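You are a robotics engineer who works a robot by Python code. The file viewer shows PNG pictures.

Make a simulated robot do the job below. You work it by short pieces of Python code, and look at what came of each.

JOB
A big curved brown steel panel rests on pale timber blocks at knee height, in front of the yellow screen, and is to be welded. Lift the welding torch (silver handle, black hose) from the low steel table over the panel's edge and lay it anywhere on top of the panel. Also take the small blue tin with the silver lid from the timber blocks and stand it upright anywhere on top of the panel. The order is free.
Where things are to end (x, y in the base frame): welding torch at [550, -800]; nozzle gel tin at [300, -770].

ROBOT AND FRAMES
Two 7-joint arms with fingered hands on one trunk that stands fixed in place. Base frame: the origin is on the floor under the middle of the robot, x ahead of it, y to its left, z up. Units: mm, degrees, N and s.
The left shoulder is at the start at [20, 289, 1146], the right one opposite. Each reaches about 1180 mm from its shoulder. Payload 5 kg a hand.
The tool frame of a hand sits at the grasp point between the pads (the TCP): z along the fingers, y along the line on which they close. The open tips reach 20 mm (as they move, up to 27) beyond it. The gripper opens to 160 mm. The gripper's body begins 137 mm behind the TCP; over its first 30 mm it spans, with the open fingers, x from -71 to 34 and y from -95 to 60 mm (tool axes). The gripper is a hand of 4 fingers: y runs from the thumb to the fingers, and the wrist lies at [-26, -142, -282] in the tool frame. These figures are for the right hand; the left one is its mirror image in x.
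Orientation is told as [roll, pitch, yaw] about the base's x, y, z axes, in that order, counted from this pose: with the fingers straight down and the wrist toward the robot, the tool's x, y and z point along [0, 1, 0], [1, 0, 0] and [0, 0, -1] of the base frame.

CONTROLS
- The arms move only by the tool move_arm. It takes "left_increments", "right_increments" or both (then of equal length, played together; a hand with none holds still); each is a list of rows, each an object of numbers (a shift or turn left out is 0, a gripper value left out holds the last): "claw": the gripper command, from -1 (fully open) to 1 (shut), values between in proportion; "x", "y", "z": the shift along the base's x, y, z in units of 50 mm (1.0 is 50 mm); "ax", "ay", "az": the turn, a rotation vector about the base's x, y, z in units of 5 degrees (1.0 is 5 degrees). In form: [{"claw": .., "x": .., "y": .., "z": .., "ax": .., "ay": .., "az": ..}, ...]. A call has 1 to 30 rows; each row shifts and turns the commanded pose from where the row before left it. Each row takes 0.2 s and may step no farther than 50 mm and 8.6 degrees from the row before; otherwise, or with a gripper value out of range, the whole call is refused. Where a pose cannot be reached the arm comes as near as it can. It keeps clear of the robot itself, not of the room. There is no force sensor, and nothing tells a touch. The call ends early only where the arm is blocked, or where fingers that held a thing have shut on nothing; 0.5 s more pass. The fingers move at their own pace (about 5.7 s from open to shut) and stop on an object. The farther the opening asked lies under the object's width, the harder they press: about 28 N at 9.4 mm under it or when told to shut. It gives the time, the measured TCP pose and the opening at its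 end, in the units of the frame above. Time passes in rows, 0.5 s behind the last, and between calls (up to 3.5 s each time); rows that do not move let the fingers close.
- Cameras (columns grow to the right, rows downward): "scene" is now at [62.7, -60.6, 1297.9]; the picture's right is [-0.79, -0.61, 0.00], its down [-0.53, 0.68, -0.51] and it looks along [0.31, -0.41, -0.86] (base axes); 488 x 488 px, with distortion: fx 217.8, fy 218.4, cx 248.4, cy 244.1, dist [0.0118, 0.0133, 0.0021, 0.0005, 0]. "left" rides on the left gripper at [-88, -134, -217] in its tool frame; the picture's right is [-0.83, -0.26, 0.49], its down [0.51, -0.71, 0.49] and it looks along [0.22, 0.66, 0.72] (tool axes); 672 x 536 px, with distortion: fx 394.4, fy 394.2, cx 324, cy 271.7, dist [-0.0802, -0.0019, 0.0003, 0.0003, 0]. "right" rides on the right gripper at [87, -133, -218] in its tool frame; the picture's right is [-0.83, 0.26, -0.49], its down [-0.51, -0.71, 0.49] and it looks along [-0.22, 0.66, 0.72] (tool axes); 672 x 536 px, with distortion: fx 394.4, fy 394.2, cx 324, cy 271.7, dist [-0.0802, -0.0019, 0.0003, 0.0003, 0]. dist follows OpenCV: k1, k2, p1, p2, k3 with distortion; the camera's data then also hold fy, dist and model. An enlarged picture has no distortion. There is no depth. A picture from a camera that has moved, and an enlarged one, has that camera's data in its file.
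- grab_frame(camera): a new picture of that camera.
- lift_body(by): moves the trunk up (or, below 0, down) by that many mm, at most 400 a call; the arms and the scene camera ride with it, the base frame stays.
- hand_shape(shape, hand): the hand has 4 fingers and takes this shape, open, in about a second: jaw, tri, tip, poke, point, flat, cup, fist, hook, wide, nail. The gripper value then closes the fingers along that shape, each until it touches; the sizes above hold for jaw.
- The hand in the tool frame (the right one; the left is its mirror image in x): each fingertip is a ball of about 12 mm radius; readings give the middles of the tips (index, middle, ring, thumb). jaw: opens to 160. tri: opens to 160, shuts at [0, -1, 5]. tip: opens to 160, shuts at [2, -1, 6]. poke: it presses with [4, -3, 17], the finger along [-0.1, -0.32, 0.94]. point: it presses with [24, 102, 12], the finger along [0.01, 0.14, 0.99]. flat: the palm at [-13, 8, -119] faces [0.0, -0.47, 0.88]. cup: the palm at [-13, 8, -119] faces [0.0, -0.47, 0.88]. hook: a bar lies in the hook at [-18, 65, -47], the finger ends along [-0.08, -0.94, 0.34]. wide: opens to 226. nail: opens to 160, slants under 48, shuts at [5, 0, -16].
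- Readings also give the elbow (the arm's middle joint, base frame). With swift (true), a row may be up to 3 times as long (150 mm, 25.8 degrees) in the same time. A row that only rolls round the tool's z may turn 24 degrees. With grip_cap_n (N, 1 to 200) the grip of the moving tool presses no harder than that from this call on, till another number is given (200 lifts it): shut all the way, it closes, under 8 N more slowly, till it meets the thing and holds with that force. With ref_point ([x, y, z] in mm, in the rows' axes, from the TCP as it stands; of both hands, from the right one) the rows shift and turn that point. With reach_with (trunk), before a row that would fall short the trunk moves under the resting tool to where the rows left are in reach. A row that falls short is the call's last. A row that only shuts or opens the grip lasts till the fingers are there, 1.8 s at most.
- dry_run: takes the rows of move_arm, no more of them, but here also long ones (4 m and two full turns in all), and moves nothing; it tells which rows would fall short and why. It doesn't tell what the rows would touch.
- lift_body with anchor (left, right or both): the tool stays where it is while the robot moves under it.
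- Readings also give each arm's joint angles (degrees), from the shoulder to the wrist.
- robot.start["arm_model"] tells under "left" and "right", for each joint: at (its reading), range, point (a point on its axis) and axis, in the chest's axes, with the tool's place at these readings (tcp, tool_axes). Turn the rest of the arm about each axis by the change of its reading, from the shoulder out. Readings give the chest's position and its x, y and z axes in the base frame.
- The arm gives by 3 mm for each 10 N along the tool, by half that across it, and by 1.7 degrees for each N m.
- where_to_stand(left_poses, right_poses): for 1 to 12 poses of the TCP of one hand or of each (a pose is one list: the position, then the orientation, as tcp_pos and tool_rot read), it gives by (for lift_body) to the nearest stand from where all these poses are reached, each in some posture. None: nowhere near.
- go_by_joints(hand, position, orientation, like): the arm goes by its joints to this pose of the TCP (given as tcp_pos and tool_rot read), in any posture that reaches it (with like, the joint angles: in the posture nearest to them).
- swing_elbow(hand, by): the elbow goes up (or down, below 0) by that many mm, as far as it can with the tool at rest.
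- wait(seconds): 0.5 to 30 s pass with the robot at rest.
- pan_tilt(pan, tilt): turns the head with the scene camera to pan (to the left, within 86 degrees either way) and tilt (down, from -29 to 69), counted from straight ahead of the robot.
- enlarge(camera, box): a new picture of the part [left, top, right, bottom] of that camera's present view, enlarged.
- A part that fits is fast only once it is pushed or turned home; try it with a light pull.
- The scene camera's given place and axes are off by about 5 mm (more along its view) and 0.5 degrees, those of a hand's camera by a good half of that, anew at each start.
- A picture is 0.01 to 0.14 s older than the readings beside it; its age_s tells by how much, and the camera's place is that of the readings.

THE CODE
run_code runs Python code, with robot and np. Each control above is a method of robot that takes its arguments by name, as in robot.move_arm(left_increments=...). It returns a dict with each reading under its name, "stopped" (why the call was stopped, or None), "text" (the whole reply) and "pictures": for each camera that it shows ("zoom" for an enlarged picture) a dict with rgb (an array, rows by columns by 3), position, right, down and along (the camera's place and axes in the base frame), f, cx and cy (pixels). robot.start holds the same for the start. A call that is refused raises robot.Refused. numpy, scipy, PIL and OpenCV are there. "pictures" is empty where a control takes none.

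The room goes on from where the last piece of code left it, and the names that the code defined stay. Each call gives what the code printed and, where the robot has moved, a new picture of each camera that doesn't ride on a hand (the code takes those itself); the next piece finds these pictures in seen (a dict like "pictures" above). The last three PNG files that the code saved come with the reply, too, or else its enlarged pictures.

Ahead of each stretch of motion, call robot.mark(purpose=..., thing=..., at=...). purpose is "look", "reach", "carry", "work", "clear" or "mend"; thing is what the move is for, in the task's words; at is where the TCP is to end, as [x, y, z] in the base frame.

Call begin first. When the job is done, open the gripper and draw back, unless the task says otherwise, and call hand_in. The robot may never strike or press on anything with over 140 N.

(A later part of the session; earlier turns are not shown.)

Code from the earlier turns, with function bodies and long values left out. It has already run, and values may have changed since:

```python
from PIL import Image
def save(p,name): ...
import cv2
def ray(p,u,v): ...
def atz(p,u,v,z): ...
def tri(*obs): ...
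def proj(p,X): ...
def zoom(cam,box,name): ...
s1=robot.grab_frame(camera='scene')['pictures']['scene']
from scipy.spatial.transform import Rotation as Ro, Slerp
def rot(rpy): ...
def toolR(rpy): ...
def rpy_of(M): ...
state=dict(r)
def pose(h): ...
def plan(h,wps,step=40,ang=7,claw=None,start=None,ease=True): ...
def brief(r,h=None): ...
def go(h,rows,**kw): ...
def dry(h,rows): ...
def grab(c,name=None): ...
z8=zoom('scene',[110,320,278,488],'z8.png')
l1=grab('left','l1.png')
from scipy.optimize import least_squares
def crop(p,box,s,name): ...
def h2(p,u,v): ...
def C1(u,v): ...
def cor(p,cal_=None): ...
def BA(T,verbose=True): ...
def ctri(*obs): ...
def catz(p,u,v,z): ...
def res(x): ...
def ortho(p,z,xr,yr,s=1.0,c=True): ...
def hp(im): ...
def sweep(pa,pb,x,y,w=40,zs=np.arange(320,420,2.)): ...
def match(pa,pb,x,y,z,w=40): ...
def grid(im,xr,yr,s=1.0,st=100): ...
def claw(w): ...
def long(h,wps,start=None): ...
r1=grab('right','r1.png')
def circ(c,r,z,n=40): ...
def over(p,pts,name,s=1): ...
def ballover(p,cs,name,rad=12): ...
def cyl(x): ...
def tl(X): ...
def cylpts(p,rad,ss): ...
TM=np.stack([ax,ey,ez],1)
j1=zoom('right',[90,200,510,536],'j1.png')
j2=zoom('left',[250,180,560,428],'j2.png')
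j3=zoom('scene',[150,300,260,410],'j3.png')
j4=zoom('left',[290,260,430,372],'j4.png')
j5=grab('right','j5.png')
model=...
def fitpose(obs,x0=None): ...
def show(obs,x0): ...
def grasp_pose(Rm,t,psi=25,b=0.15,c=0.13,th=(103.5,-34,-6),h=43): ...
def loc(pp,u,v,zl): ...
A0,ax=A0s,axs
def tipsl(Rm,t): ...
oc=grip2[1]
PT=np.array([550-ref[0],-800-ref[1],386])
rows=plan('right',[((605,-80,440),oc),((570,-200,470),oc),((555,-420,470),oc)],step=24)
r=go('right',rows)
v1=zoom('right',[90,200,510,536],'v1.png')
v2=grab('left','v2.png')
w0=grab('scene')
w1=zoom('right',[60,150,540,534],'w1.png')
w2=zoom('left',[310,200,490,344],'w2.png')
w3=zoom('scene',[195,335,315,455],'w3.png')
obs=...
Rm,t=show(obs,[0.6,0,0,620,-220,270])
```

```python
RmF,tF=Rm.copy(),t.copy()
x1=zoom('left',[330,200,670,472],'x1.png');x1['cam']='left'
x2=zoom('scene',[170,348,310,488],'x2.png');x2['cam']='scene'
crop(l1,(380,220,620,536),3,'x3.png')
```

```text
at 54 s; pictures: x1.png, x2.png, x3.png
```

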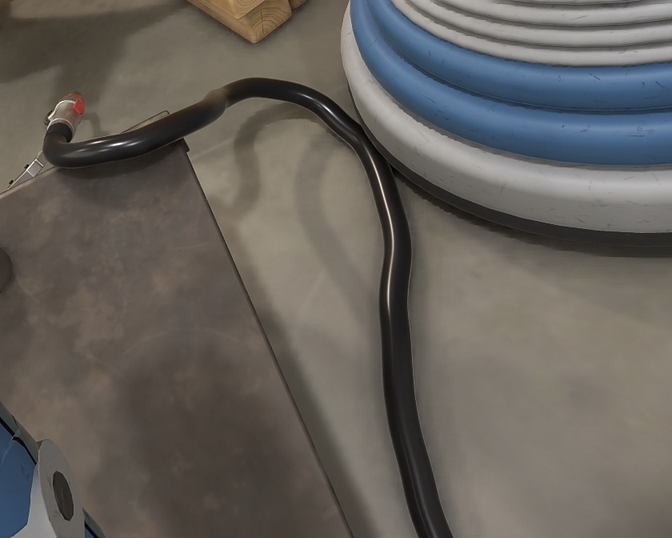

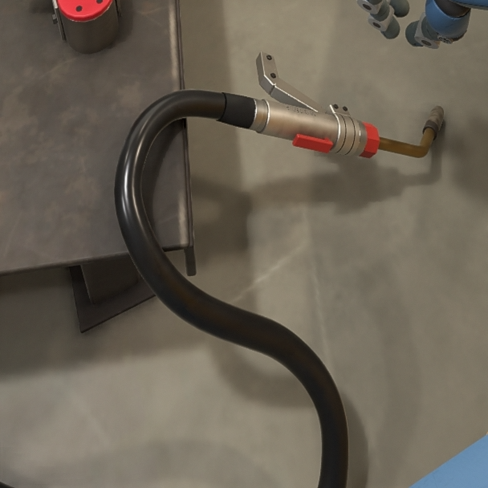

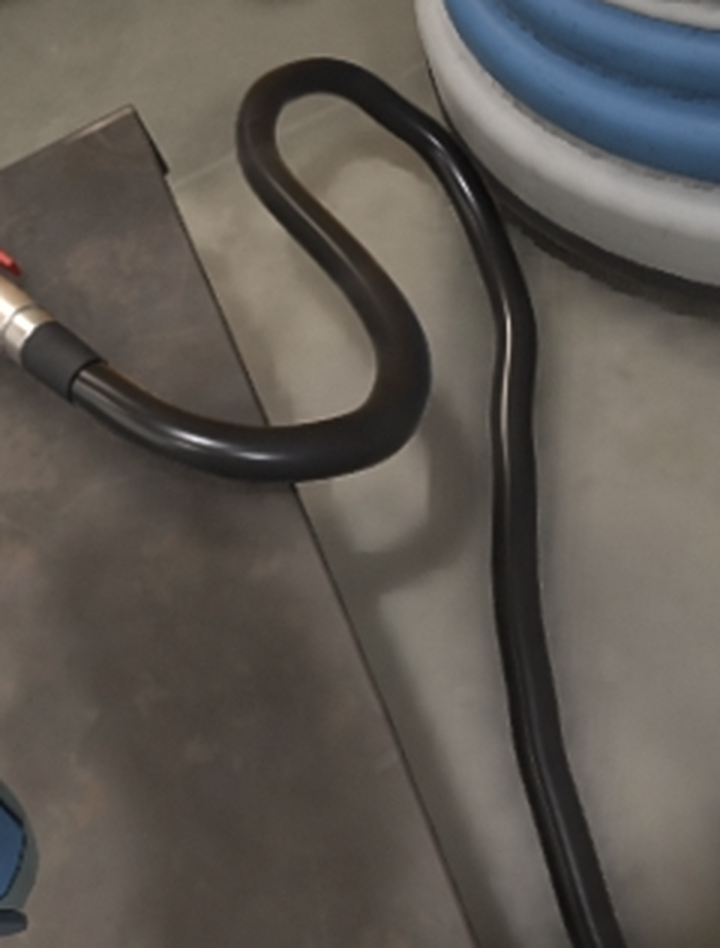

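```python
from scipy.interpolate import CubicSpline
def dense(pts,n):
    pts=np.array(pts,float);d=np.concatenate([[0],np.cumsum(np.linalg.norm(np.diff(pts,axis=0),axis=1))]);return CubicSpline(d,pts)(np.linspace(0,d[-1],n))
def hosefit(views,P0,start,tan):
    P0=np.array(P0,float)
    D=[(cor(p),dense(c,300)) for p,c in views]
    def f(x):
        P=np.vstack([start,x.reshape(-1,3)]);C=CubicSpline(np.arange(len(P)),P)(np.linspace(0,len(P)-1,120));out=[]
        for p,c in D:
            uv=proj(p,C);sc=1000/p['f']
            a=uv[:-1];b=uv[1:]-a
            q=c[::5];tt=np.clip(((q[:,None]-a[None])*b[None]).sum(2)/((b*b).sum(1)+1e-9),0,1)
            dd=np.linalg.norm(q[:,None]-a[None]-tt[...,None]*b[None],axis=2).min(1);out+=list(dd*sc)
        seg=np.diff(P,axis=0);l=np.linalg.norm(seg,axis=1)
        out+=list(0.5*(l-l.mean()))+list(0.04*np.diff(seg,axis=0).ravel())+list(0.02*l)
        return np.array(out)
    s=least_squares(f,P0.ravel(),max_nfev=60);return np.vstack([start,s.x.reshape(-1,3)]),np.abs(s.fun).max()
X3=lambda u,v:(380+(u+.5)/3-.5,220+(v+.5)/3-.5)
v0=[(z8,[(155,231),(125,252),(97,287),(84,335),(90,385),(120,412),(165,419),(215,408),(265,386),(315,374),(360,386),(390,425),(402,480)]),
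    (l1,[X3(*q) for q in [(88,381),(150,422),(210,447),(280,454),(350,445),(395,410),(402,365),(380,310),(330,250),(280,195),(257,135),(270,95),(320,75),(380,100),(430,140),(480,220),(515,320)]])]
H0,e=hosefit(v0,dense([(660,81,335),(600,180,315),(460,150,290),(410,0,260),(450,-150,200),(380,-270,140),(290,-240,60),(290,-100,20)],14)[1:],A0-83*ax,None);print(e);print(H0.round());print(np.array([tl(q) for q in H0]).round())
vN=[(x2,[(222,107),(180,103),(148,128),(131,175),(137,230),(165,280),(210,315),(260,333),(305,365),(330,420),(334,480)]),
    (x1,[(60,132),(54,145),(68,156),(110,149),(160,133),(200,113),(225,95),(255,87),(300,96),(345,127),(380,175),(398,250)])]
H1,e=hosefit(vN,dense([(648,-210,286),(620,-90,335),(510,-80,315),(430,-180,240),(400,-280,150),(300,-280,60),(290,-100,20)],14)[1:],tF-83*RmF[:,0],None);print(e);print(H1.round());print(((H1-tF)@RmF).round())
print(np.linalg.norm(np.diff(H0,axis=0),axis=1).sum(),np.linalg.norm(np.diff(H1,axis=0),axis=1).sum())
```

```text
7.994077331872011
[[ 661.   81.  335.]
 [ 598.  178.  313.]
 [ 504.  158.  283.]
 [ 438.   79.  330.]
 [ 450.  185.  327.]
 [ 485.  139.  236.]
 [ 473.   32.  213.]
 [ 458.  -82.  208.]
 [ 400. -172.  224.]
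 [ 437. -202.  320.]
 [ 448. -137.  234.]
 [ 368. -161.  164.]
 [ 311. -125.   77.]
 [ 311.  -60.  -13.]]
[[ -83.    0.   -0.]
 [-190.  -40.  -27.]
 [-190. -136.  -57.]
 [-129. -218.   -7.]
 [-230. -183.  -14.]
 [-173. -158. -104.]
 [ -70. -193. -121.]
 [  38. -233. -121.]
 [ 112. -310. -102.]
 [ 145. -280.   -4.]
 [  89. -255.  -93.]
 [  97. -338. -162.]
 [  55. -386. -252.]
 [  -4. -372. -344.]]
5.233971681084904
[[ 648. -210.  286.]
 [ 607. -214.  359.]
 [ 651. -148.  330.]
 [ 593.  -83.  341.]
 [ 512.  -80.  309.]
 [ 451. -113.  261.]
 [ 521.  -90.  220.]
 [ 489. -134.  157.]
 [ 431. -200.  163.]
 [ 366. -237.  119.]
 [ 306. -212.   61.]
 [ 290. -138.   16.]
 [ 305.  -63.  -28.]
 [ 348.   -0.  -72.]]
[[ -83.   -0.   -0.]
 [-108.  -59.   55.]
 [-158.  -16.    2.]
 [-203.  -81.  -36.]
 [-169. -149.  -78.]
 [-103. -191. -109.]
 [-118. -115. -142.]
 [ -41. -124. -174.]
 [  24. -174. -142.]
 [  92. -221. -169.]
 [ 116. -264. -240.]
 [  83. -275. -321.]
 [  40. -256. -396.]
 [   1. -210. -460.]]
1424.708205710448 1120.964619301071
at 54 s; pictures: none, as the robot has not moved
```

```python
def dtw(views,n=160):
    (pa,ca),(pb,cb)=views;pa=cor(pa);pb=cor(pb)
    A=np.array([ray(pa,*q)[1] for q in dense(ca,n)]);B=np.array([ray(pb,*q)[1] for q in dense(cb,n)]);oa=pa['position'];ob=pb['position']
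    N=np.cross(A[:,None],B[None]);N/=np.linalg.norm(N,axis=2,keepdims=True);C=np.abs(N@(ob-oa))
    ab=A@B.T;w=ob-oa;ta=((A@w)[:,None]-ab*(B@w)[None])/(1-ab**2);X=oa+ta[...,None]*A[:,None]
    D=np.full((n,n),1e9);D[0,0]=0;bk={}
    for i in range(n):
        for j in range(n):
            if i==j==0: continue
            for di,dj in ((1,0),(0,1),(1,1),(2,1),(1,2),(3,1),(1,3)):
                if i-di<0 or j-dj<0: continue
                L=np.linalg.norm(X[i,j]-X[i-di,j-dj]);c=D[i-di,j-dj]+L*(1+0.25*C[i,j])
                if c<D[i,j]:D[i,j]=c;bk[i,j]=(i-di,j-dj)
    j=n//2+int(np.argmin(C[-1,n//2:]));k=(n-1,j);P=[]
    while k!=(0,0):P.append(X[k]);k=bk[k]
    P=np.array([X[0,0]]+P[::-1]);d=np.concatenate([[0],np.cumsum(np.linalg.norm(np.diff(P,axis=0),axis=1))]);s=np.arange(0,d[-1],50)
    return np.stack([np.interp(s,d,P[:,k]) for k in range(3)],1)
H0=dtw(v0);H1=dtw(vN)
L0=(H0-A0)@TM;L1=(H1-tF)@RmF
for i in range(max(len(H0),len(H1))): print(i*50,*(a[i].round() if i<len(a) else '' for a in (H0,H1,L0,L1)))
Hr=dense(L0,80)@RmF.T+tF
over(x1,Hr,'x1.png');over(x2,Hr,'x2.png')
```

```text
0 [656.  83. 338.] [ 638. -213.  303.] [-86.  -4.   3.] [-87. -13.  14.]
50 [643. 130. 336.] [ 652. -173.  324.] [-134.   -6.   -2.] [-134.  -11.   11.]
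100 [615. 168. 324.] [ 643. -126.  331.] [-177.  -26.  -16.] [-175.  -26.  -11.]
150 [575. 185. 300.] [609. -92. 339.] [-201.  -61.  -41.] [-199.  -64.  -30.]
200 [530. 178. 282.] [563. -74. 335.] [-204. -106.  -59.] [-200. -108.  -51.]
250 [504. 151. 252.] [519. -78. 314.] [-181. -138.  -88.] [-176. -144.  -74.]
300 [491. 115. 221.] [483. -98. 287.] [-148. -158. -117.] [-137. -170.  -91.]
350 [478.  69. 216.] [ 458. -127.  255.] [-106. -181. -120.] [ -91. -182. -104.]
400 [473.  21. 214.] [ 444. -159.  220.] [ -60. -196. -120.] [ -42. -182. -117.]
450 [470. -27. 214.] [ 430. -192.  185.] [ -14. -210. -118.] [   6. -182. -130.]
500 [459. -73. 213.] [ 406. -221.  152.] [  29. -230. -116.] [  52. -193. -144.]
550 [ 441. -115.  198.] [ 370. -236.  122.] [  68. -256. -130.] [  89. -217. -166.]
600 [ 409. -147.  184.] [ 333. -232.   90.] [  92. -295. -143.] [ 111. -245. -201.]
650 [ 367. -160.  164.]  [  96. -338. -163.]
at 54 s; pictures: x1.png, x2.png
```

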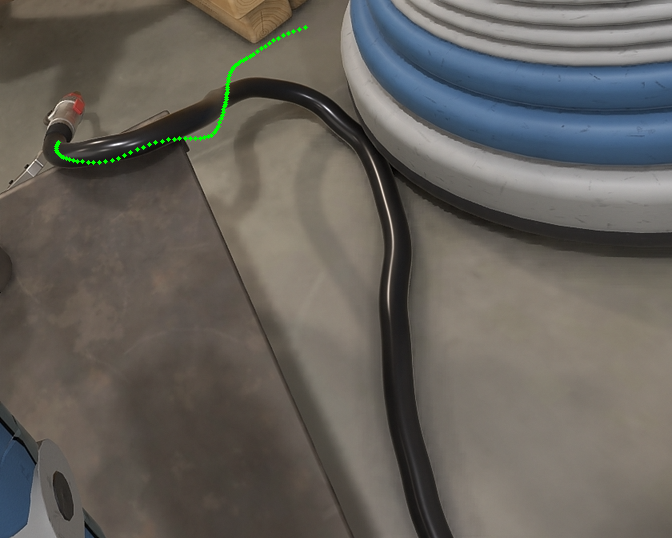

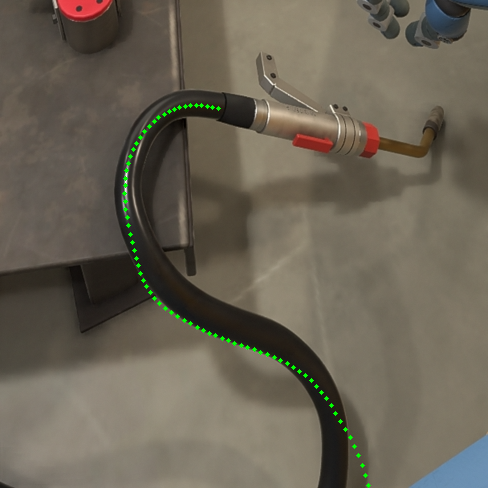

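```python
for q in [(320,75),(380,100),(430,140),(480,220),(515,320),(512,420),(515,560),(530,720),(590,940)]:
    print(q,[catz(l1,*X3(*q),z).round() for z in (160,120,80,40,15)])
print('s1 floor',[catz(s1,u/2,v/2,15).round() for u,v in [(365,652),(290,641),(220,660),(130,715),(50,748),(12,720),(8,640)]])
print('z8 floor',[catz(z8,u,v,15).round() for u,v in [(0,466),(60,466),(140,487)]])
over(r1,dense(H0,40),'x3.png')
y1=zoom('left',[250,60,390,180],'y1.png');y1['cam']='left'
y2=zoom('scene',[258,296,340,378],'y2.png');y2['cam']='scene'
```

```text
(320, 75) [array([ 357., -155.,  160.]), array([ 343., -189.,  120.]), array([ 328., -223.,   80.]), array([ 313., -257.,   40.]), array([ 304., -278.,   15.])]
(380, 100) [array([344., -96., 160.]), array([ 328., -127.,  120.]), array([ 313., -158.,   80.]), array([ 297., -189.,   40.]), array([ 288., -209.,   15.])]
(430, 140) [array([346., -37., 160.]), array([330., -65., 120.]), array([315., -93.,  80.]), array([ 300., -121.,   40.]), array([ 290., -139.,   15.])]
(480, 220) [array([371.,  42., 160.]), array([357.,  18., 120.]), array([343.,  -5.,  80.]), array([329., -29.,  40.]), array([320., -44.,  15.])]
(515, 320) [array([410., 118., 160.]), array([398.,  98., 120.]), array([386.,  78.,  80.]), array([374.,  58.,  40.]), array([366.,  45.,  15.])]
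(512, 420) [array([461., 170., 160.]), array([451., 153., 120.]), array([442., 136.,  80.]), array([432., 119.,  40.]), array([426., 108.,  15.])]
(515, 560) [array([521., 240., 160.]), array([514., 226., 120.]), array([508., 212.,  80.]), array([502., 199.,  40.]), array([498., 190.,  15.])]
(530, 720) [array([576., 314., 160.]), array([572., 305., 120.]), array([569., 295.,  80.]), array([565., 285.,  40.]), array([563., 279.,  15.])]
(590, 940) [array([624., 416., 160.]), array([623., 411., 120.]), array([622., 406.,  80.]), array([621., 402.,  40.]), array([620., 399.,  15.])]
s1 floor [array([505., 193.,  15.]), array([613., 384.,  15.]), array([632., 568.,  15.]), array([577., 780.,  15.]), array([573., 945.,  15.]), array([ 678., 1039.,   15.]), array([ 908., 1092.,   15.])]
z8 floor [array([600., 361.,  15.]), array([565., 282.,  15.]), array([497., 177.,  15.])]
at 54 s; pictures: x3.png, y1.png, y2.png
```

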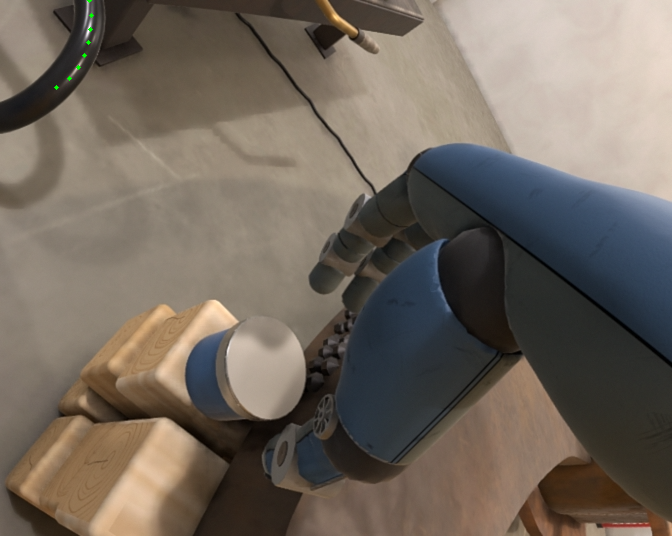

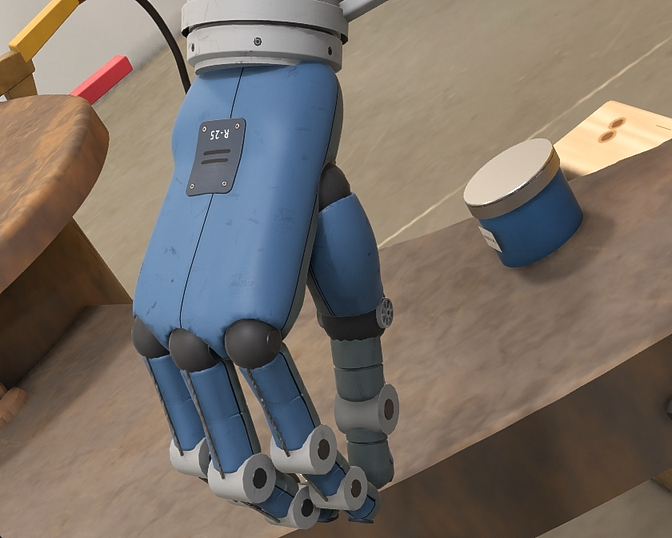

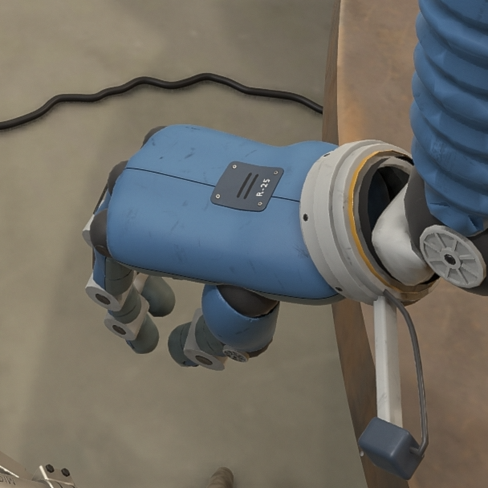

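```python
p,o=pose('right');M=toolR(o)
for n,tt in {'idxDIP':[(y1,356,489),(y2,118,329)],'idxPIP':[(y1,324,450),(y2,102,297)],'idxMCP':[(y1,252,345),(y2,108,234)],'midMCP':[(y1,195,350),(y2,127,180)],'ringMCP':[(y1,157,335),(y2,160,142)],'thumbIP':[(y1,389,409),(y2,205,360)],'thumbwheel':[(y1,388,312),(y2,236,355)]}.items():
    X,e=ctri(*tt);print(n,(M.T@(X-p)).round(1),e)
pts=np.array([A0-83*ax,(645,130,334),(615,168,324),(575,185,305),(530,178,280),(503,151,250),(489,113,226),(478,69,216),(473,21,214),(469,-27,214),(459,-73,211),(441,-115,200),(409,-147,184),(367,-160,160),(325,-133,112),(315,-93,78),(328,-30,38),(366,45,17),(426,108,15),(498,190,15),(563,279,15),(620,399,15),(632,568,15),(577,780,15)],float)
C=dense(pts,800);d=np.concatenate([[0],np.cumsum(np.linalg.norm(np.diff(C,axis=0),axis=1))]);ss=np.arange(0,d[-1],50)
N0=np.stack([np.interp(ss,d,C[:,k]) for k in range(3)],1)/1000;N0[:,2]=np.maximum(N0[:,2],.015);SEG=np.diff(N0,axis=0);NJ=len(SEG);print(NJ)
tablepoly=np.array([(505,-125),(1473,-375),(1750,700),(790,950)])/1000
panelpoly=np.array([(-300,-520),(136,-498),(305,-521),(400,-550),(500,-595),(600,-648),(700,-715),(800,-795),(1000,-975),(550,-1200),(400,-980),(300,-885),(160,-755),(0,-665),(-300,-640)])/1000
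def sd2(poly,P):
    a=poly;b=np.roll(poly,-1,0)-a;tt=np.clip(((P[:,None]-a)*b).sum(2)/(b*b).sum(1),0,1);v=P[:,None]-a-tt[...,None]*b;dd=np.linalg.norm(v,axis=2);i=dd.argmin(1);r_=np.arange(len(P))
    y0,y1_=a[:,1],a[:,1]+b[:,1];cr=((y0>P[:,1:2])!=(y1_>P[:,1:2]))&(P[:,0:1]<a[:,0]+(P[:,1:2]-y0)/(b[:,1]+1e-12)*b[:,0]);sg=np.where(cr.sum(1)%2==1,-1,1)
    return sg*dd[r_,i],sg[:,None]*v[r_,i]/(dd[r_,i][:,None]+1e-9)
def sdf(poly,z0,z1,P):
    d2,n2=sd2(poly,P[:,:2]);dz=np.abs(P[:,2]-(z0+z1)/2)-(z1-z0)/2;nz=np.sign(P[:,2]-(z0+z1)/2)
    a,b=np.maximum(d2,0),np.maximum(dz,0);out=np.hypot(a,b);ins=out==0
    n=np.concatenate([n2*a[:,None],(nz*b)[:,None]],1)/(out[:,None]+1e-12)
    n[ins]=np.where((d2>dz)[ins,None],np.concatenate([n2,0*nz[:,None]],1)[ins],np.stack([0*nz,0*nz,nz],1)[ins])
    return np.where(ins,np.maximum(d2,dz),out),n
def fk(Rm,t,th):
    Q=Rm@TM.T;P=[(t-83*Rm[:,0])/1000];Qs=[];E=Ro.from_rotvec(th).as_matrix()
    for i in range(NJ): Qs.append(Q);Q=Q@E[i];P.append(P[-1]+Q@SEG[i])
    return np.array(P),np.array(Qs)
def solve(Rm,t,th,anch,w,mu=.7,its=25):
    k=1/.05
    for it in range(its):
        P,Qs=fk(Rm,t,th)
        D=P[:,None]-P[None,:-1];J=np.cross(Qs.transpose(0,2,1)[None],D[:,:,None,:]);J*=(np.arange(NJ+1)[:,None]>np.arange(NJ))[...,None,None];J=J.reshape(NJ+1,NJ*3,3).transpose(0,2,1)
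        F=np.zeros((NJ+1,3));F[:,2]-=w*.05;K=np.zeros((NJ+1,3,3));kc=4000
        for dd,n in ((P[:,2],np.tile([0,0,1.],(NJ+1,1))),sdf(tablepoly,.245,.3,P),sdf(panelpoly,.262,.359,P),(np.where(P[:,2]<.15,np.linalg.norm(P[:,:2],axis=1)-.295,1),np.c_[P[:,:2],0*P[:,0]]/np.linalg.norm(P[:,:2],axis=1)[:,None])):
            pen=np.maximum(.015-dd,0);F+=kc*pen[:,None]*n;K+=kc*(dd<.0155)[:,None,None]*n[:,:,None]*n[:,None,:]
        onf=(P[:,2]<.02);dv=(P-anch)*[1,1,0];kf=onf*mu*w*.05/(np.linalg.norm(dv,axis=1)+.002);F-=kf[:,None]*dv;K+=kf[:,None,None]*np.diag([1,1,0.])
        F[-3:]-=100*(P[-3:]-N0[-3:]);K[-3:]+=100*np.eye(3)
        g=np.einsum('nij,ni->j',J,F)-k*th.ravel();Hh=J.reshape(-1,NJ*3).T@(K@J+3*J).reshape(-1,NJ*3)+k*np.eye(NJ*3)
        st=np.linalg.solve(Hh,g);mv=np.abs(J@st).max();st*=min(1,.02/(mv+1e-9));th=th+st.reshape(-1,3)
        if mv<1e-4:break
    P,Qs=fk(Rm,t,th);Mj=k*np.einsum('nij,nj->ni',Qs,th)
    Fsum=F.sum(0);g0=(t+60*Rm[:,0])/1000
    return th,P,Rm.T@Fsum,Rm.T@(Mj[0]+np.cross(P[0]-g0,Fsum)),.5*k*(th**2).sum()
def torchR(yaw,pitch,roll): return Ro.from_euler('ZYX',[yaw-90,-pitch,roll],degrees=True).as_matrix()
def path(st,Rm1,t1,w,n=8):
    Rm0,t0,th,P=st;sl=Slerp([0,1],Ro.from_matrix([Rm0,Rm1]))
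    for a in np.linspace(0,1,n+1)[1:]:
        th,P,F,Mo,E=solve(sl(a).as_matrix(),t0+(t1-t0)*a,th,P,w,its=25 if a<1 else 80)
    return (Rm1,t1,th,P),F,Mo,E
import time
for w in (3,10,30):
    t_=time.time();st=(TM,A0,np.zeros((NJ,3)),N0)
    st,F,Mo,E=path(st,TM,A0,w,1);print(w,'start',F.round(1),Mo.round(2),'sag',((st[3]-N0)[:,2].min()*1000).round())
    st,F,Mo,E=path(st,torchR(9.8,0,-1),np.array([639,24,375.]),w,3);print('  lifted',F.round(1),Mo.round(2))
    st,F,Mo,E=path(st,torchR(9.8,0,-1),np.array([560,-115,470.]),w,6);print('  mid',F.round(1),Mo.round(2))
    st,F,Mo,E=path(st,torchR(9.8,0,-1),np.array([545,-310,470.]),w,6);print('  slip',F.round(1),Mo.round(2))
    st,F,Mo,E=path(st,RmF,tF,w,10);print('  now',(RmF@F).round(1),Mo.round(2),'shape err',np.linalg.norm(st[3][:13]*1000-H1[:13],axis=1).round())
    tipw=RmF@model['tip']+tF;Mt=RmF@Mo+np.cross((tF+60*RmF[:,0]-tipw)/1000,RmF@F);Mg=np.cross((RmF@[86,16,-3]+tF-tipw)/1000,[0,0,-1]);print('  M about tip',Mt.round(2),'gravity per N',Mg.round(3),round(time.time()-t_,1))
    globals()['stN%d'%w]=st
```

```text
idxDIP [ 23.7  27.1 -13.4] [0.2, 0.2]
idxPIP [ 27.1  40.9 -51.6] [0.6, 0.6]
idxMCP [  18.4   47.2 -122.9] [0.8, 0.8]
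midMCP [ -20.1   53.3 -123.8] [0.6, 0.6]
ringMCP [ -54.1   46.  -128. ] [1.7, 1.7]
thumbIP [ 13.1 -33.2 -23.1] [0.1, 0.1]
thumbwheel [ 22.2 -52.3 -75. ] [0.3, 0.3]
35
3 start [-0.5 -2.3 -0.8] [ 0.   -0.1   0.59] sag -7.0
  lifted [ 1.4 -0.4 -2.7] [ 0.47 -0.63  0.3 ]
  mid [-2.6  2.7 -5. ] [ 1.45 -0.23 -0.74]
  slip [-6.9  5.6 -1.9] [ 1.78  1.41 -2.17]
  now [ 4.6  0.6 12.1] [ 0.02  2.96 -0.27] shape err [20. 13.  6. 10. 12. 22. 37. 40. 34. 28. 26. 29. 23.]
  M about tip [ 5.98  1.17 -2.34] gravity per N [-0.253 -0.023 -0.   ] 0.2
10 start [ 0.5 -3.9 -5.1] [ 0.19 -0.98  1.13] sag -23.0
  lifted [ 2.7 -1.2 -7.2] [ 0.67 -1.56  0.66]
  mid [-2.2  3.  -8.9] [ 1.73 -1.   -0.76]
  slip [-6.5  6.2 -6.3] [ 2.04  0.55 -2.2 ]
  now [-23.1   7.5   5.5] [ 0.19 -0.4   5.84] shape err [20. 14. 13. 17. 21. 25. 39. 44. 42. 39. 42. 51. 48.]
  M about tip [ 0.54 -8.01 10.82] gravity per N [-0.253 -0.023 -0.   ] 0.2
30 start [  4.9  -5.7 -17.6] [ 0.77 -3.53  2.05] sag -67.0
  lifted [  6.7  -2.8 -19.1] [ 1.19 -4.03  1.52]
  mid [  0.3   2.3 -21.5] [ 2.19 -3.67 -0.27]
  slip [ -6.8   6.5 -16.8] [ 2.58 -1.66 -2.09]
  now [-24.7   7.2   0.5] [ 0.58 -1.32  6.13] shape err [20. 15. 15. 21. 27. 35. 52. 61. 61. 61. 65. 72. 63.]
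  M about tip [-1.68 -8.9  11.57] gravity per N [-0.253 -0.023 -0.   ] 0.2
at 54 s; pictures: none, as the robot has not moved
```

```python
obsj=[('k1',j4,154,437),('k2',j4,221,363),('tip',j1,650,358),('tip',j3,376,187),('A',j4,345,146),('tf',j4,363,98)]
Rj,tj,e=fitpose(obsj)
def over2(p,sets,name,s=1):
    im=cv2.resize(p['rgb'],None,fx=s,fy=s,interpolation=cv2.INTER_CUBIC)
    for pts,col in zip(sets,[(0,255,0),(255,0,255),(0,255,255)]):
        q=cor(p);pts=pts[(pts-q['position'])@q['along']>50]
        for i,(u,v) in enumerate(proj(q,pts)):
            if abs(u)<3000 and abs(v)<3000: cv2.circle(im,(int(round((u+.5)*s-.5)),int(round((v+.5)*s-.5))),3,col,-1)
    Image.fromarray(im).save(name)
over2(j2,[L0@Rj.T+tj,L1@Rj.T+tj],'x1.png',2)
over2(j5,[L0[:5]@Rj.T+tj,L1[:5]@Rj.T+tj],'x2.png')
y3=grab('right');y3['cam']='right'
over2(y3,[L0[:9]@RmF.T+tF,H1[:9]],'x3.png',2)
```

```text
at 54 s; pictures: x1.png, x2.png, x3.png
```

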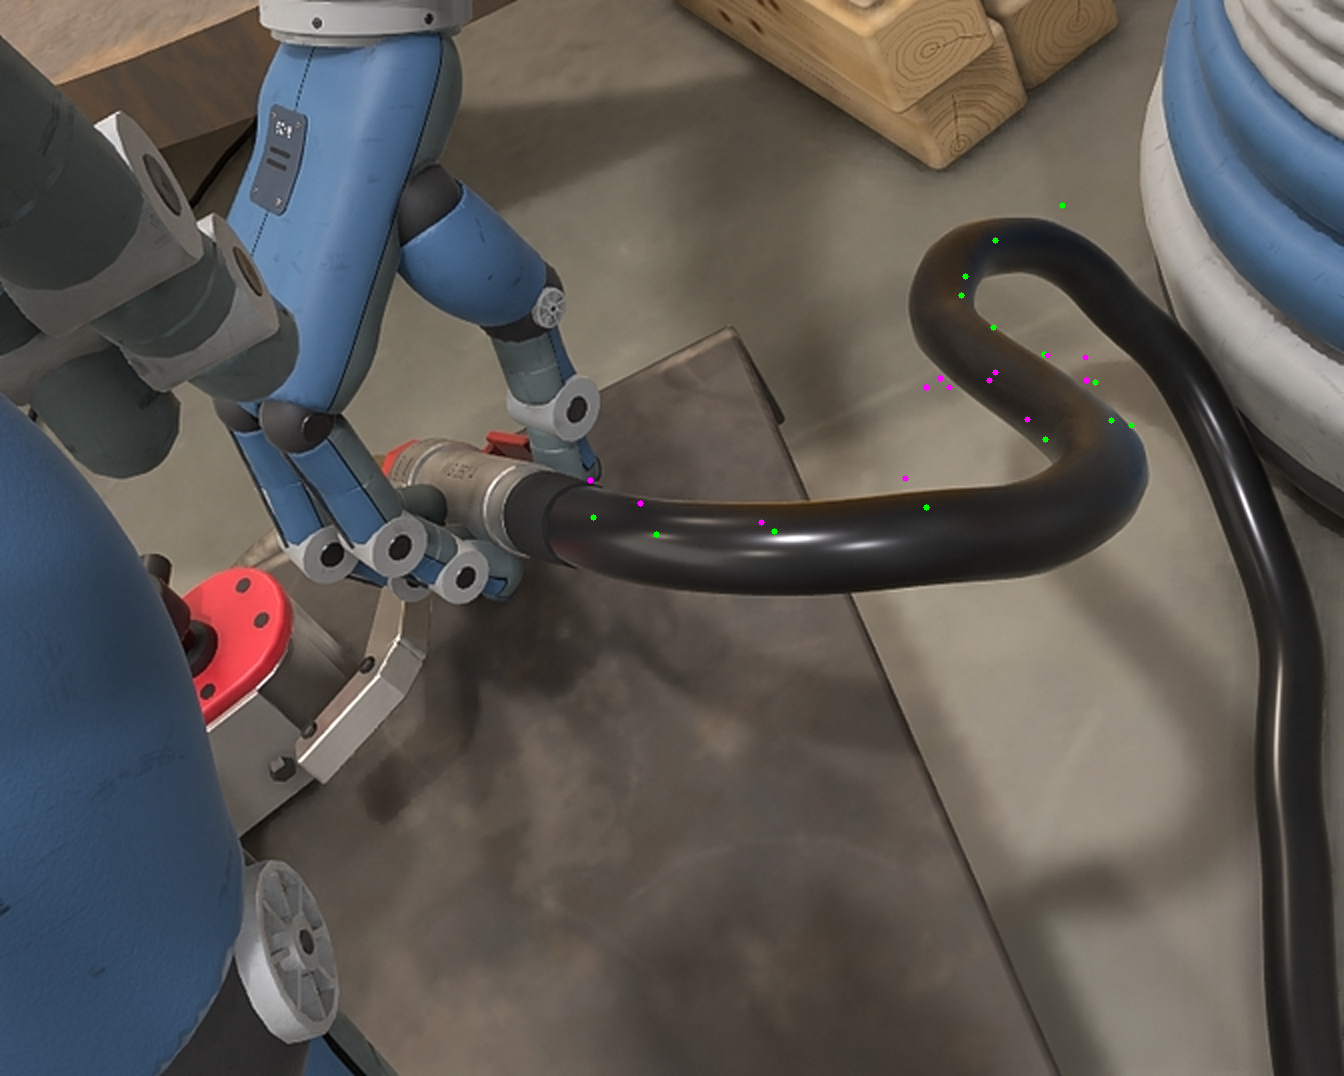

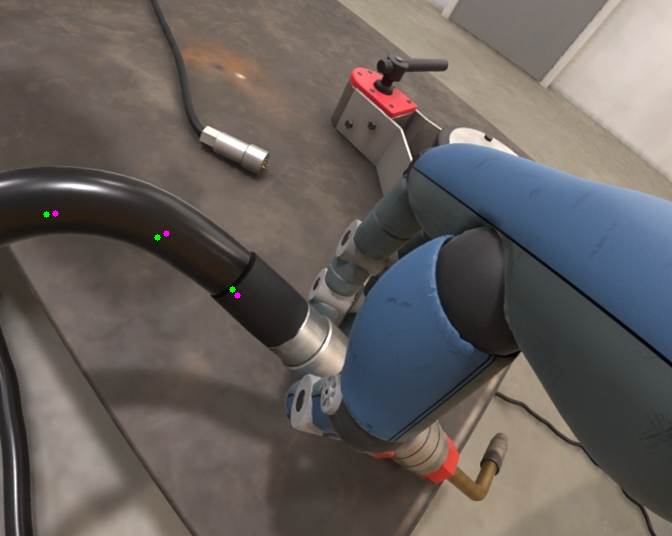

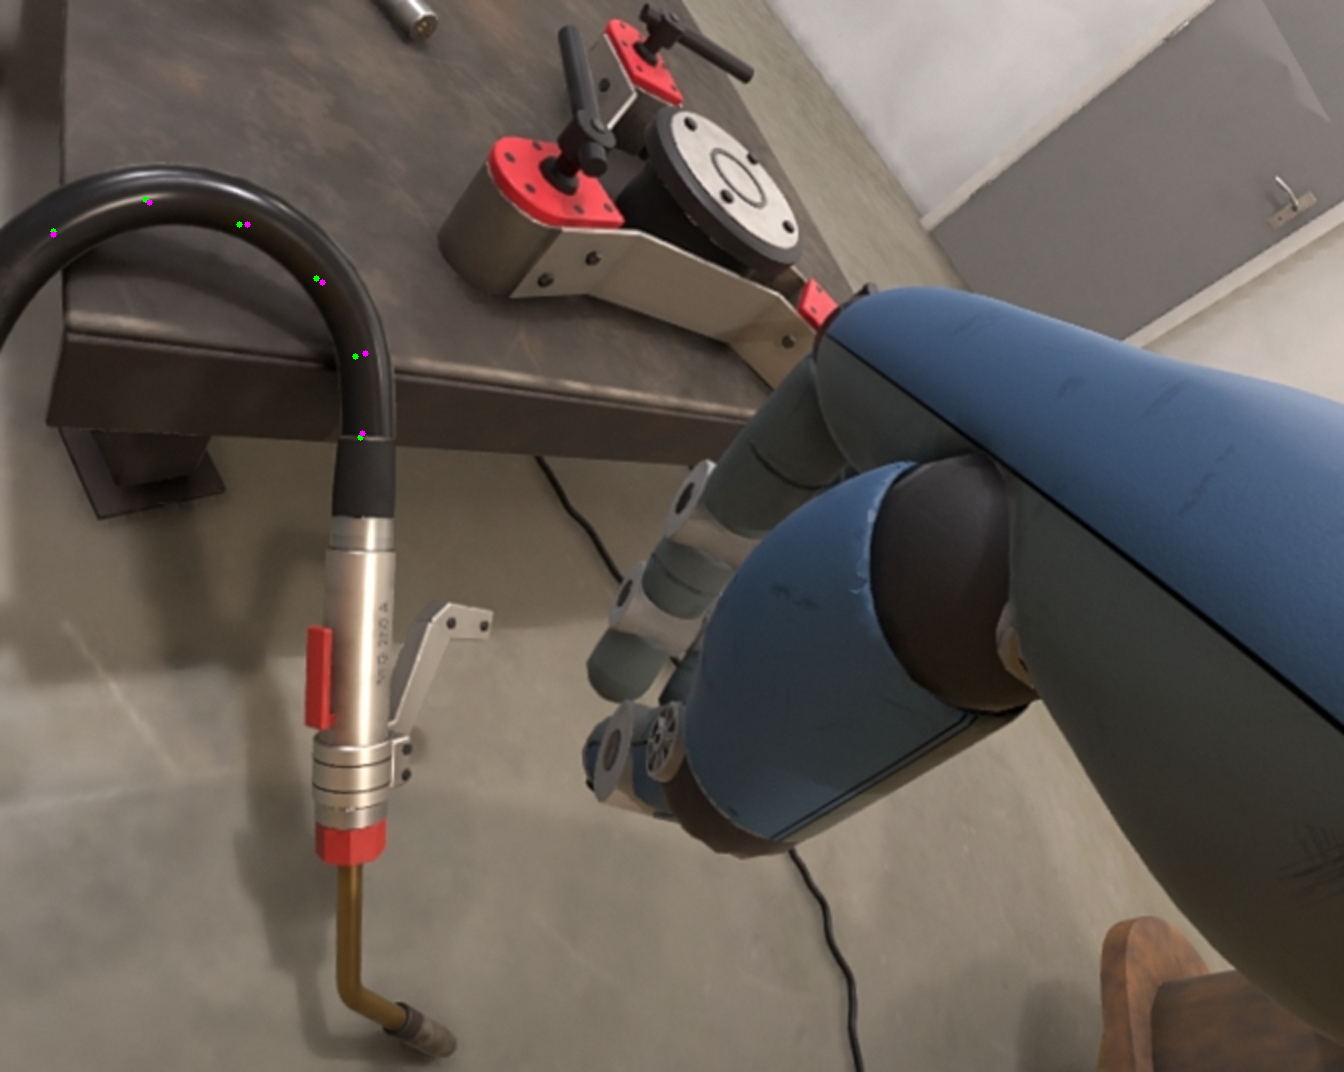

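```python
w=3
def at(ref,yaw,pitch,roll):
    Rm=torchR(yaw,pitch,roll);return Rm,np.array(ref,float)-Rm@[65,5,0]
for yaw in (10,-15,-30,-45,-60,-80,-100):
    st=stN3
    st,F,Mo,E=path(st,*at((590,-380,380),-20,-15,-15),w,8);a=(F.round(1),Mo.round(2))
    st,F,Mo,E=path(st,*at((570,-480,500),(yaw-20)/2,0,-15),w,8);b=(F.round(1),Mo.round(2))
    st,F,Mo,E=path(st,*at((550,-800,470),yaw,0,-10),w,14);c=(F.round(1),Mo.round(2))
    st,F,Mo,E=path(st,*at((550,-800,387),yaw,-1,0),w,6)
    print(yaw,'a',*a,'b',*b,'c',*c,'\n    END',F.round(1),Mo.round(2),round(E,2))
    if yaw==-30: print((st[3][::2]*1000).round())
```

```text
10 a [-3.2  1.6 -5.7] [ 1.32 -0.33 -0.34] b [-9.1  4.5 -5.6] [ 2.08  1.01 -2.04] c [-20.7   8.9  -6.8] [ 2.58  1.99 -5.09] 
    END [-19.4   7.3  -6.6] [ 2.29  1.88 -4.65] 6.24
-15 a [-3.2  1.6 -5.7] [ 1.32 -0.33 -0.34] b [-8.2  2.3 -6. ] [ 1.6   0.66 -1.33] c [-18.9  -1.1  -8.6] [ 1.19  0.97 -2.51] 
    END [-17.9  -2.7  -7.1] [ 0.74  1.22 -2.16] 4.74
-30 a [-3.2  1.6 -5.7] [ 1.32 -0.33 -0.34] b [-7.2 -0.6 -6.7] [ 1.    0.18 -0.82] c [-16.8  -6.6  -9.7] [ 0.62  0.29 -0.95] 
    END [-15.7  -8.   -7.5] [ 0.08  0.73 -0.67] 4.29
[[ 620. -669.  390.]
 [ 659. -579.  390.]
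 [ 641. -487.  364.]
 [ 591. -434.  298.]
 [ 510. -412.  245.]
 [ 425. -393.  196.]
 [ 352. -338.  162.]
 [ 329. -245.  149.]
 [ 358. -152.  131.]
 [ 404.  -65.  113.]
 [ 466.   11.   95.]
 [ 519.   93.   74.]
 [ 559.  182.   53.]
 [ 591.  275.   34.]
 [ 609.  372.   20.]
 [ 612.  472.   15.]
 [ 606.  571.   16.]
 [ 591.  670.   21.]]
-45 a [-3.2  1.6 -5.7] [ 1.32 -0.33 -0.34] b [-6.3 -1.7 -6.9] [ 0.81 -0.05 -0.4 ] c [-13.8 -11.8 -11. ] [ 0.21 -0.43  0.56] 
    END [-12.7 -12.8  -7. ] [-0.42  0.31  0.78] 4.18
-60 a [-3.2  1.6 -5.7] [ 1.32 -0.33 -0.34] b [-5.3 -2.5 -7.1] [ 0.66 -0.26 -0.01] c [ -9.9 -17.  -12.7] [-0.05 -1.26  2.14] 
    END [ -9.  -17.6  -7.3] [-0.78 -0.25  2.25] 4.38
-80 a [-3.2  1.6 -5.7] [ 1.32 -0.33 -0.34] b [-4.  -3.5 -7.1] [ 0.48 -0.51  0.46] c [ -1.8 -24.5 -19.6] [-0.09 -2.96  4.67] 
    END [ -1.8 -24.7  -8.9] [-0.99 -1.22  4.5 ] 5.11
-100 a [-3.2  1.6 -5.7] [ 1.32 -0.33 -0.34] b [-2.7 -4.3 -7.2] [ 0.33 -0.76  0.88] c [ 11.  -31.4 -24. ] [ 0.05 -4.62  7.21] 
    END [ 10.  -32.3 -10.8] [-1.03 -2.41  7.12] 6.29
at 54 s; pictures: none, as the robot has not moved
```

```python
beta=np.radians(33)
Ml=np.array([[-1,0,0],[0,np.cos(beta),np.sin(beta)],[0,np.sin(beta),-np.cos(beta)]]).T
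print(np.linalg.det(Ml))
tcpl=np.array([101.5,0,0])+Ml@[0,5.5,10.8]
for n,q in {'mid':(-15.5,35,6),'idx':(15,22,6),'thumb':(0,-37,5),'mid open':(-15.5,53,6),'thumb open':(0,-55,5)}.items(): print(n,(tcpl+Ml@q).round(1))
def hand_for(Rm,t,back=0): return Rm@(tcpl-back*Ml[:,2])+t,rpy_of(Rm@Ml)
G3,o3=hand_for(RmF,tF);print(G3,o3,'wrist',G3+toolR(o3)@[-26,-142,-282])
way=[hand_for(RmF,tF,70),(G3,o3)]+[hand_for(*at(*a)) for a in [((590,-345,330),-18,-22,-15),((575,-370,440),-24,-4,-10),((565,-500,470),-30,0,-6),((545,-830,460),-35,0,-4),((550,-800,398),-35,-1,-3)]]
for q,w_ in way: print(q.round(),np.round(w_),'wrist',(q+toolR(w_)@[-26,-142,-282]).round())
print(robot.where_to_stand(right_poses=[list(map(float,list(q)+list(w_))) for q,w_ in way])['text'])
dry('right',long('right',way))
```

```text
0.9999999999999999
mid [117.   43.1   8. ]
idx [86.5 32.2  0.9]
thumb [101.5 -17.8 -30.4]
mid open [117.   58.2  17.8]
thumb open [101.5 -32.9 -40.2]
[ 613.01915276 -359.3303498   182.2312979 ] [ 32.02202579 -12.0850581  -23.58050461] wrist [ 373.89292996 -442.16047825  372.81413918]
[ 587. -388.  240.] [ 32. -12. -24.] wrist [ 348. -471.  431.]
[ 613. -359.  182.] [ 32. -12. -24.] wrist [ 374. -442.  373.]
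[ 584. -376.  310.] [ 23. -17. -25.] wrist [ 339. -410.  508.]
[ 564. -405.  431.] [  4. -23. -26.] wrist [ 328. -343.  632.]
[ 551. -534.  463.] [ -0. -27. -30.] wrist [ 317. -429.  650.]
[ 528. -863.  454.] [  0. -29. -35.] wrist [ 300. -734.  631.]
[ 533. -833.  391.] [  1. -30. -36.] wrist [ 300. -705.  564.]
by: -100.0
7 every row is in reach
right fingertips at the last pose, as now bent (base frame): [[552.0, -832.0, 393.0], [536.0, -858.0, 393.0], [515.0, -879.0, 397.0], [525.0, -826.0, 379.0]]
at 54 s; pictures: scene
```

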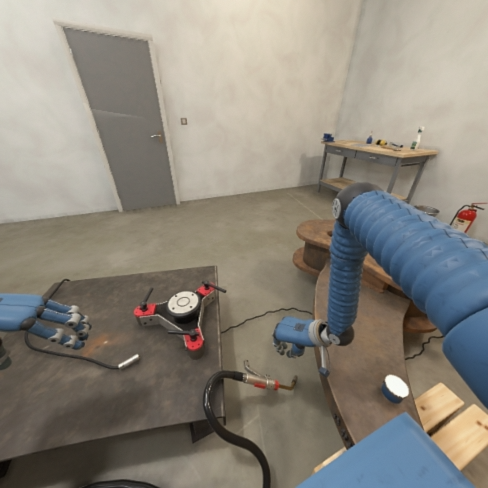

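```python
robot.mark(purpose='mend',thing='welding torch',at=G3.round().tolist())
r=robot.hand_shape(shape='tri',hand='right'); state.update(r)
r=robot.lift_body(by=-100); state.update(r); brief(r)
pre,_=hand_for(RmF,tF,62)
rows=plan('right',[(hand_for(RmF,tF,100)[0]+[0,12,0],(27,-11,-16)),(pre,o3)],step=25,ang=7,claw=claw(82))
dry('right',rows)
r=go('right',rows);print(r['right_fingertips'])
aa1=zoom('right',[90,200,510,536],'aa1.png');aa1['cam']='right'
aa2=grab('left','aa2.png');aa2['cam']='left'
aa3=zoom('scene',[195,320,315,440],'aa3.png');aa3['cam']='scene'
```

```text
left [699.8, 330.7, 640.6] [-0.2, -8.4, -100.0] w 159.6 q [105.1, 33.6, 30.3, 61.1, 2.0, -68.6, -117.6] elbow [394.2, 522.6, 1115.3]
right [554.2, -420.5, 371.1] [-9.0, -4.4, 33.1] w 152.0 q [96.4, 22.3, -8.1, 102.8, -44.6, 51.5, -14.9] elbow [432.6, -464.2, 1060.4]
clock 56.8 stopped None chest [7.4, -0.3, 1046.0]
11 every row is in reach
right fingertips at the last pose, as now bent (base frame): [[677.0, -406.0, 255.0], [672.0, -431.0, 240.0], [538.0, -453.0, 280.0], [509.0, -347.0, 212.0]]
right [591.0, -386.2, 232.3] [32.0, -12.2, -23.4] w 81.2 q [62.2, 32.1, 21.6, 75.1, -38.1, 60.8, 26.6] elbow [343.3, -514.9, 839.4]
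clock 60.7 stopped None chest [7.1, -0.4, 1045.9]
[[15.8, 53.5, 5.6], [-14.2, 53.1, 6.5], [-44.8, -10.7, -86.6], [0.0, -53.6, 5.1]]
at 61 s; pictures: scene, aa1.png, aa2.png, aa3.png
```

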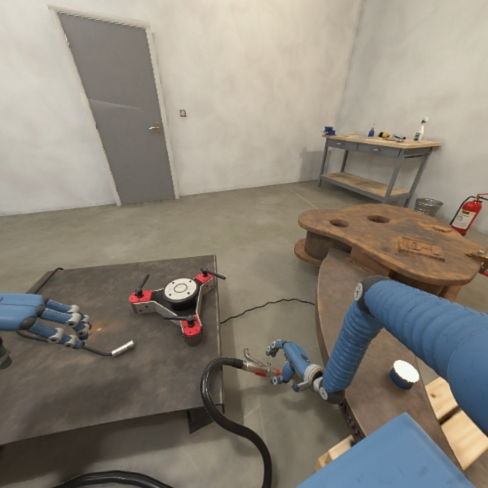

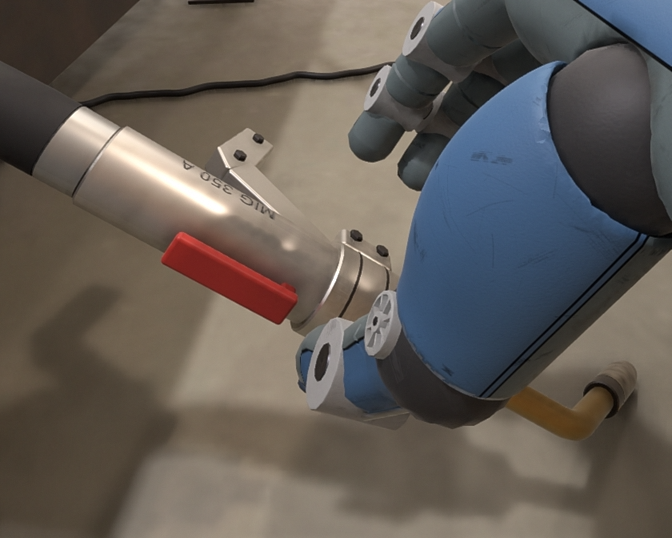

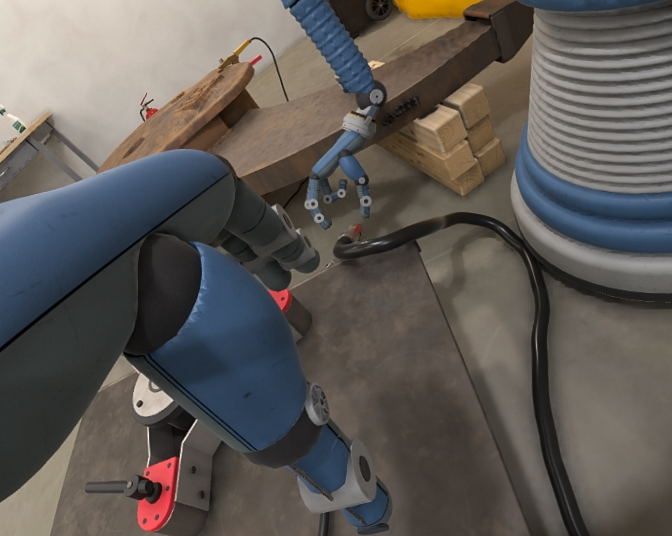

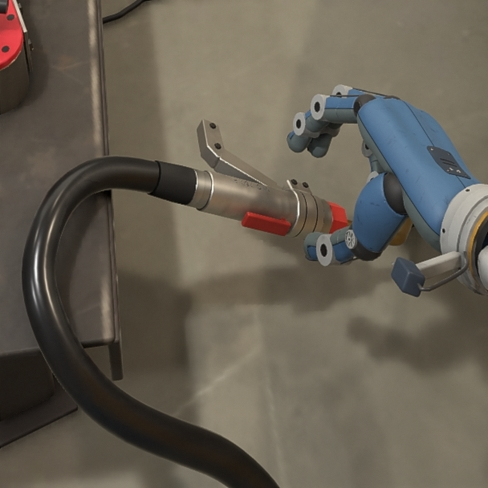

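```python
obs=[('k1',aa1,258,138),('k2',aa1,240,155),('k3',aa1,382,250),('k4',aa1,356,235),('A',aa1,188,165),('k1',aa3,212,125),('k2',aa3,217,146),('k3',aa3,306,185),('k4',aa3,294,182),
('k1',w1,267,219),('k2',w1,246,217),('k3',w1,215,317),('k4',w1,215,300),('A',w1,202,207),('tip',w1,243,507),('tip',*h2(w3,820,340)),('k1',w2,97,355),('k2',w2,128,322)]
Rm,t=show(obs,[0.6,0,0,620,-220,270])
for n,pp,u,v in obs:
    o_,d=ray(cor(pp),u,v);w=Rm@model[n]+t-o_;print(n,pp['cam'],(Rm.T@(d*(w@d)-w)).round(1))
def outline(pp,Rm,t):
    q=cor(pp);out=[]
    for s,rad in [(s,20) for s in range(-15,96,10)]+[(s,23) for s in (98,110,120,130,139)]:
        c=t+Rm[:,0]*s;n=np.cross(Rm[:,0],c-q['position']);n/=np.linalg.norm(n);out+=[c+rad*n,c-rad*n]
    a=np.linspace(0,2*np.pi,24);out+=list(np.stack([98+0*a,23*np.cos(a),23*np.sin(a)],1)@Rm.T+t)
    return np.array(out)
aa4=zoom('right',[120,260,400,484],'aa4.png');aa4['cam']='right';over(aa4,outline(aa4,Rm,t),'aa4.png',2)
aa5=zoom('scene',[228,325,310,407],'aa5.png');aa5['cam']='scene'
p,o=pose('right');M=toolR(o);tips=np.array([p+M@np.array(q) for q in state['right_fingertips']])
over(aa5,np.vstack([outline(aa5,Rm,t),tips]),'aa5.png',2)
aa6=zoom('left',[290,170,402,259],'aa6.png');aa6['cam']='left';over(aa6,np.vstack([outline(aa6,Rm,t),tips]),'aa6.png',2)
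tipsl(Rm,t)
```

```text
[ 628.3 -278.6  241.6] 2.2 pitch -31.3 roll -16.0 yaw -16.1
k1 right [ 0.6 -0.4 -0.8]
k2 right [ 0.7 -0.4 -0.7]
k3 right [ 0.1 -0.7 -1.3]
k4 right [ 0.3 -0.7 -1.2]
A right [0.6 0.6 1.2]
k1 scene [-0.  -0.1 -0.1]
k2 scene [ 0.3 -0.5 -0.5]
k3 scene [ 1.3 -1.4 -0.4]
k4 scene [ 0.7 -1.  -0.6]
k1 right [-1.3  0.7  0.6]
k2 right [-1.3  1.2  1.1]
k3 right [-1.2  0.5 -0. ]
k4 right [-1.   0.1 -0.4]
A right [-0.3  1.9  1.9]
tip right [ 1.2 -0.2  1.2]
tip scene [-0.9  1.  -0.1]
k1 left [ 0.2 -0.7 -0.4]
k2 left [0.  0.  0.4]
[array([86.1, 25.7, 70.8]), array([116.1,  25.9,  69.9]), array([146.9, -78.3, 113.3]), array([102.2, -64.4,  12.9])]
at 61 s; pictures: aa4.png, aa5.png, aa6.png
```

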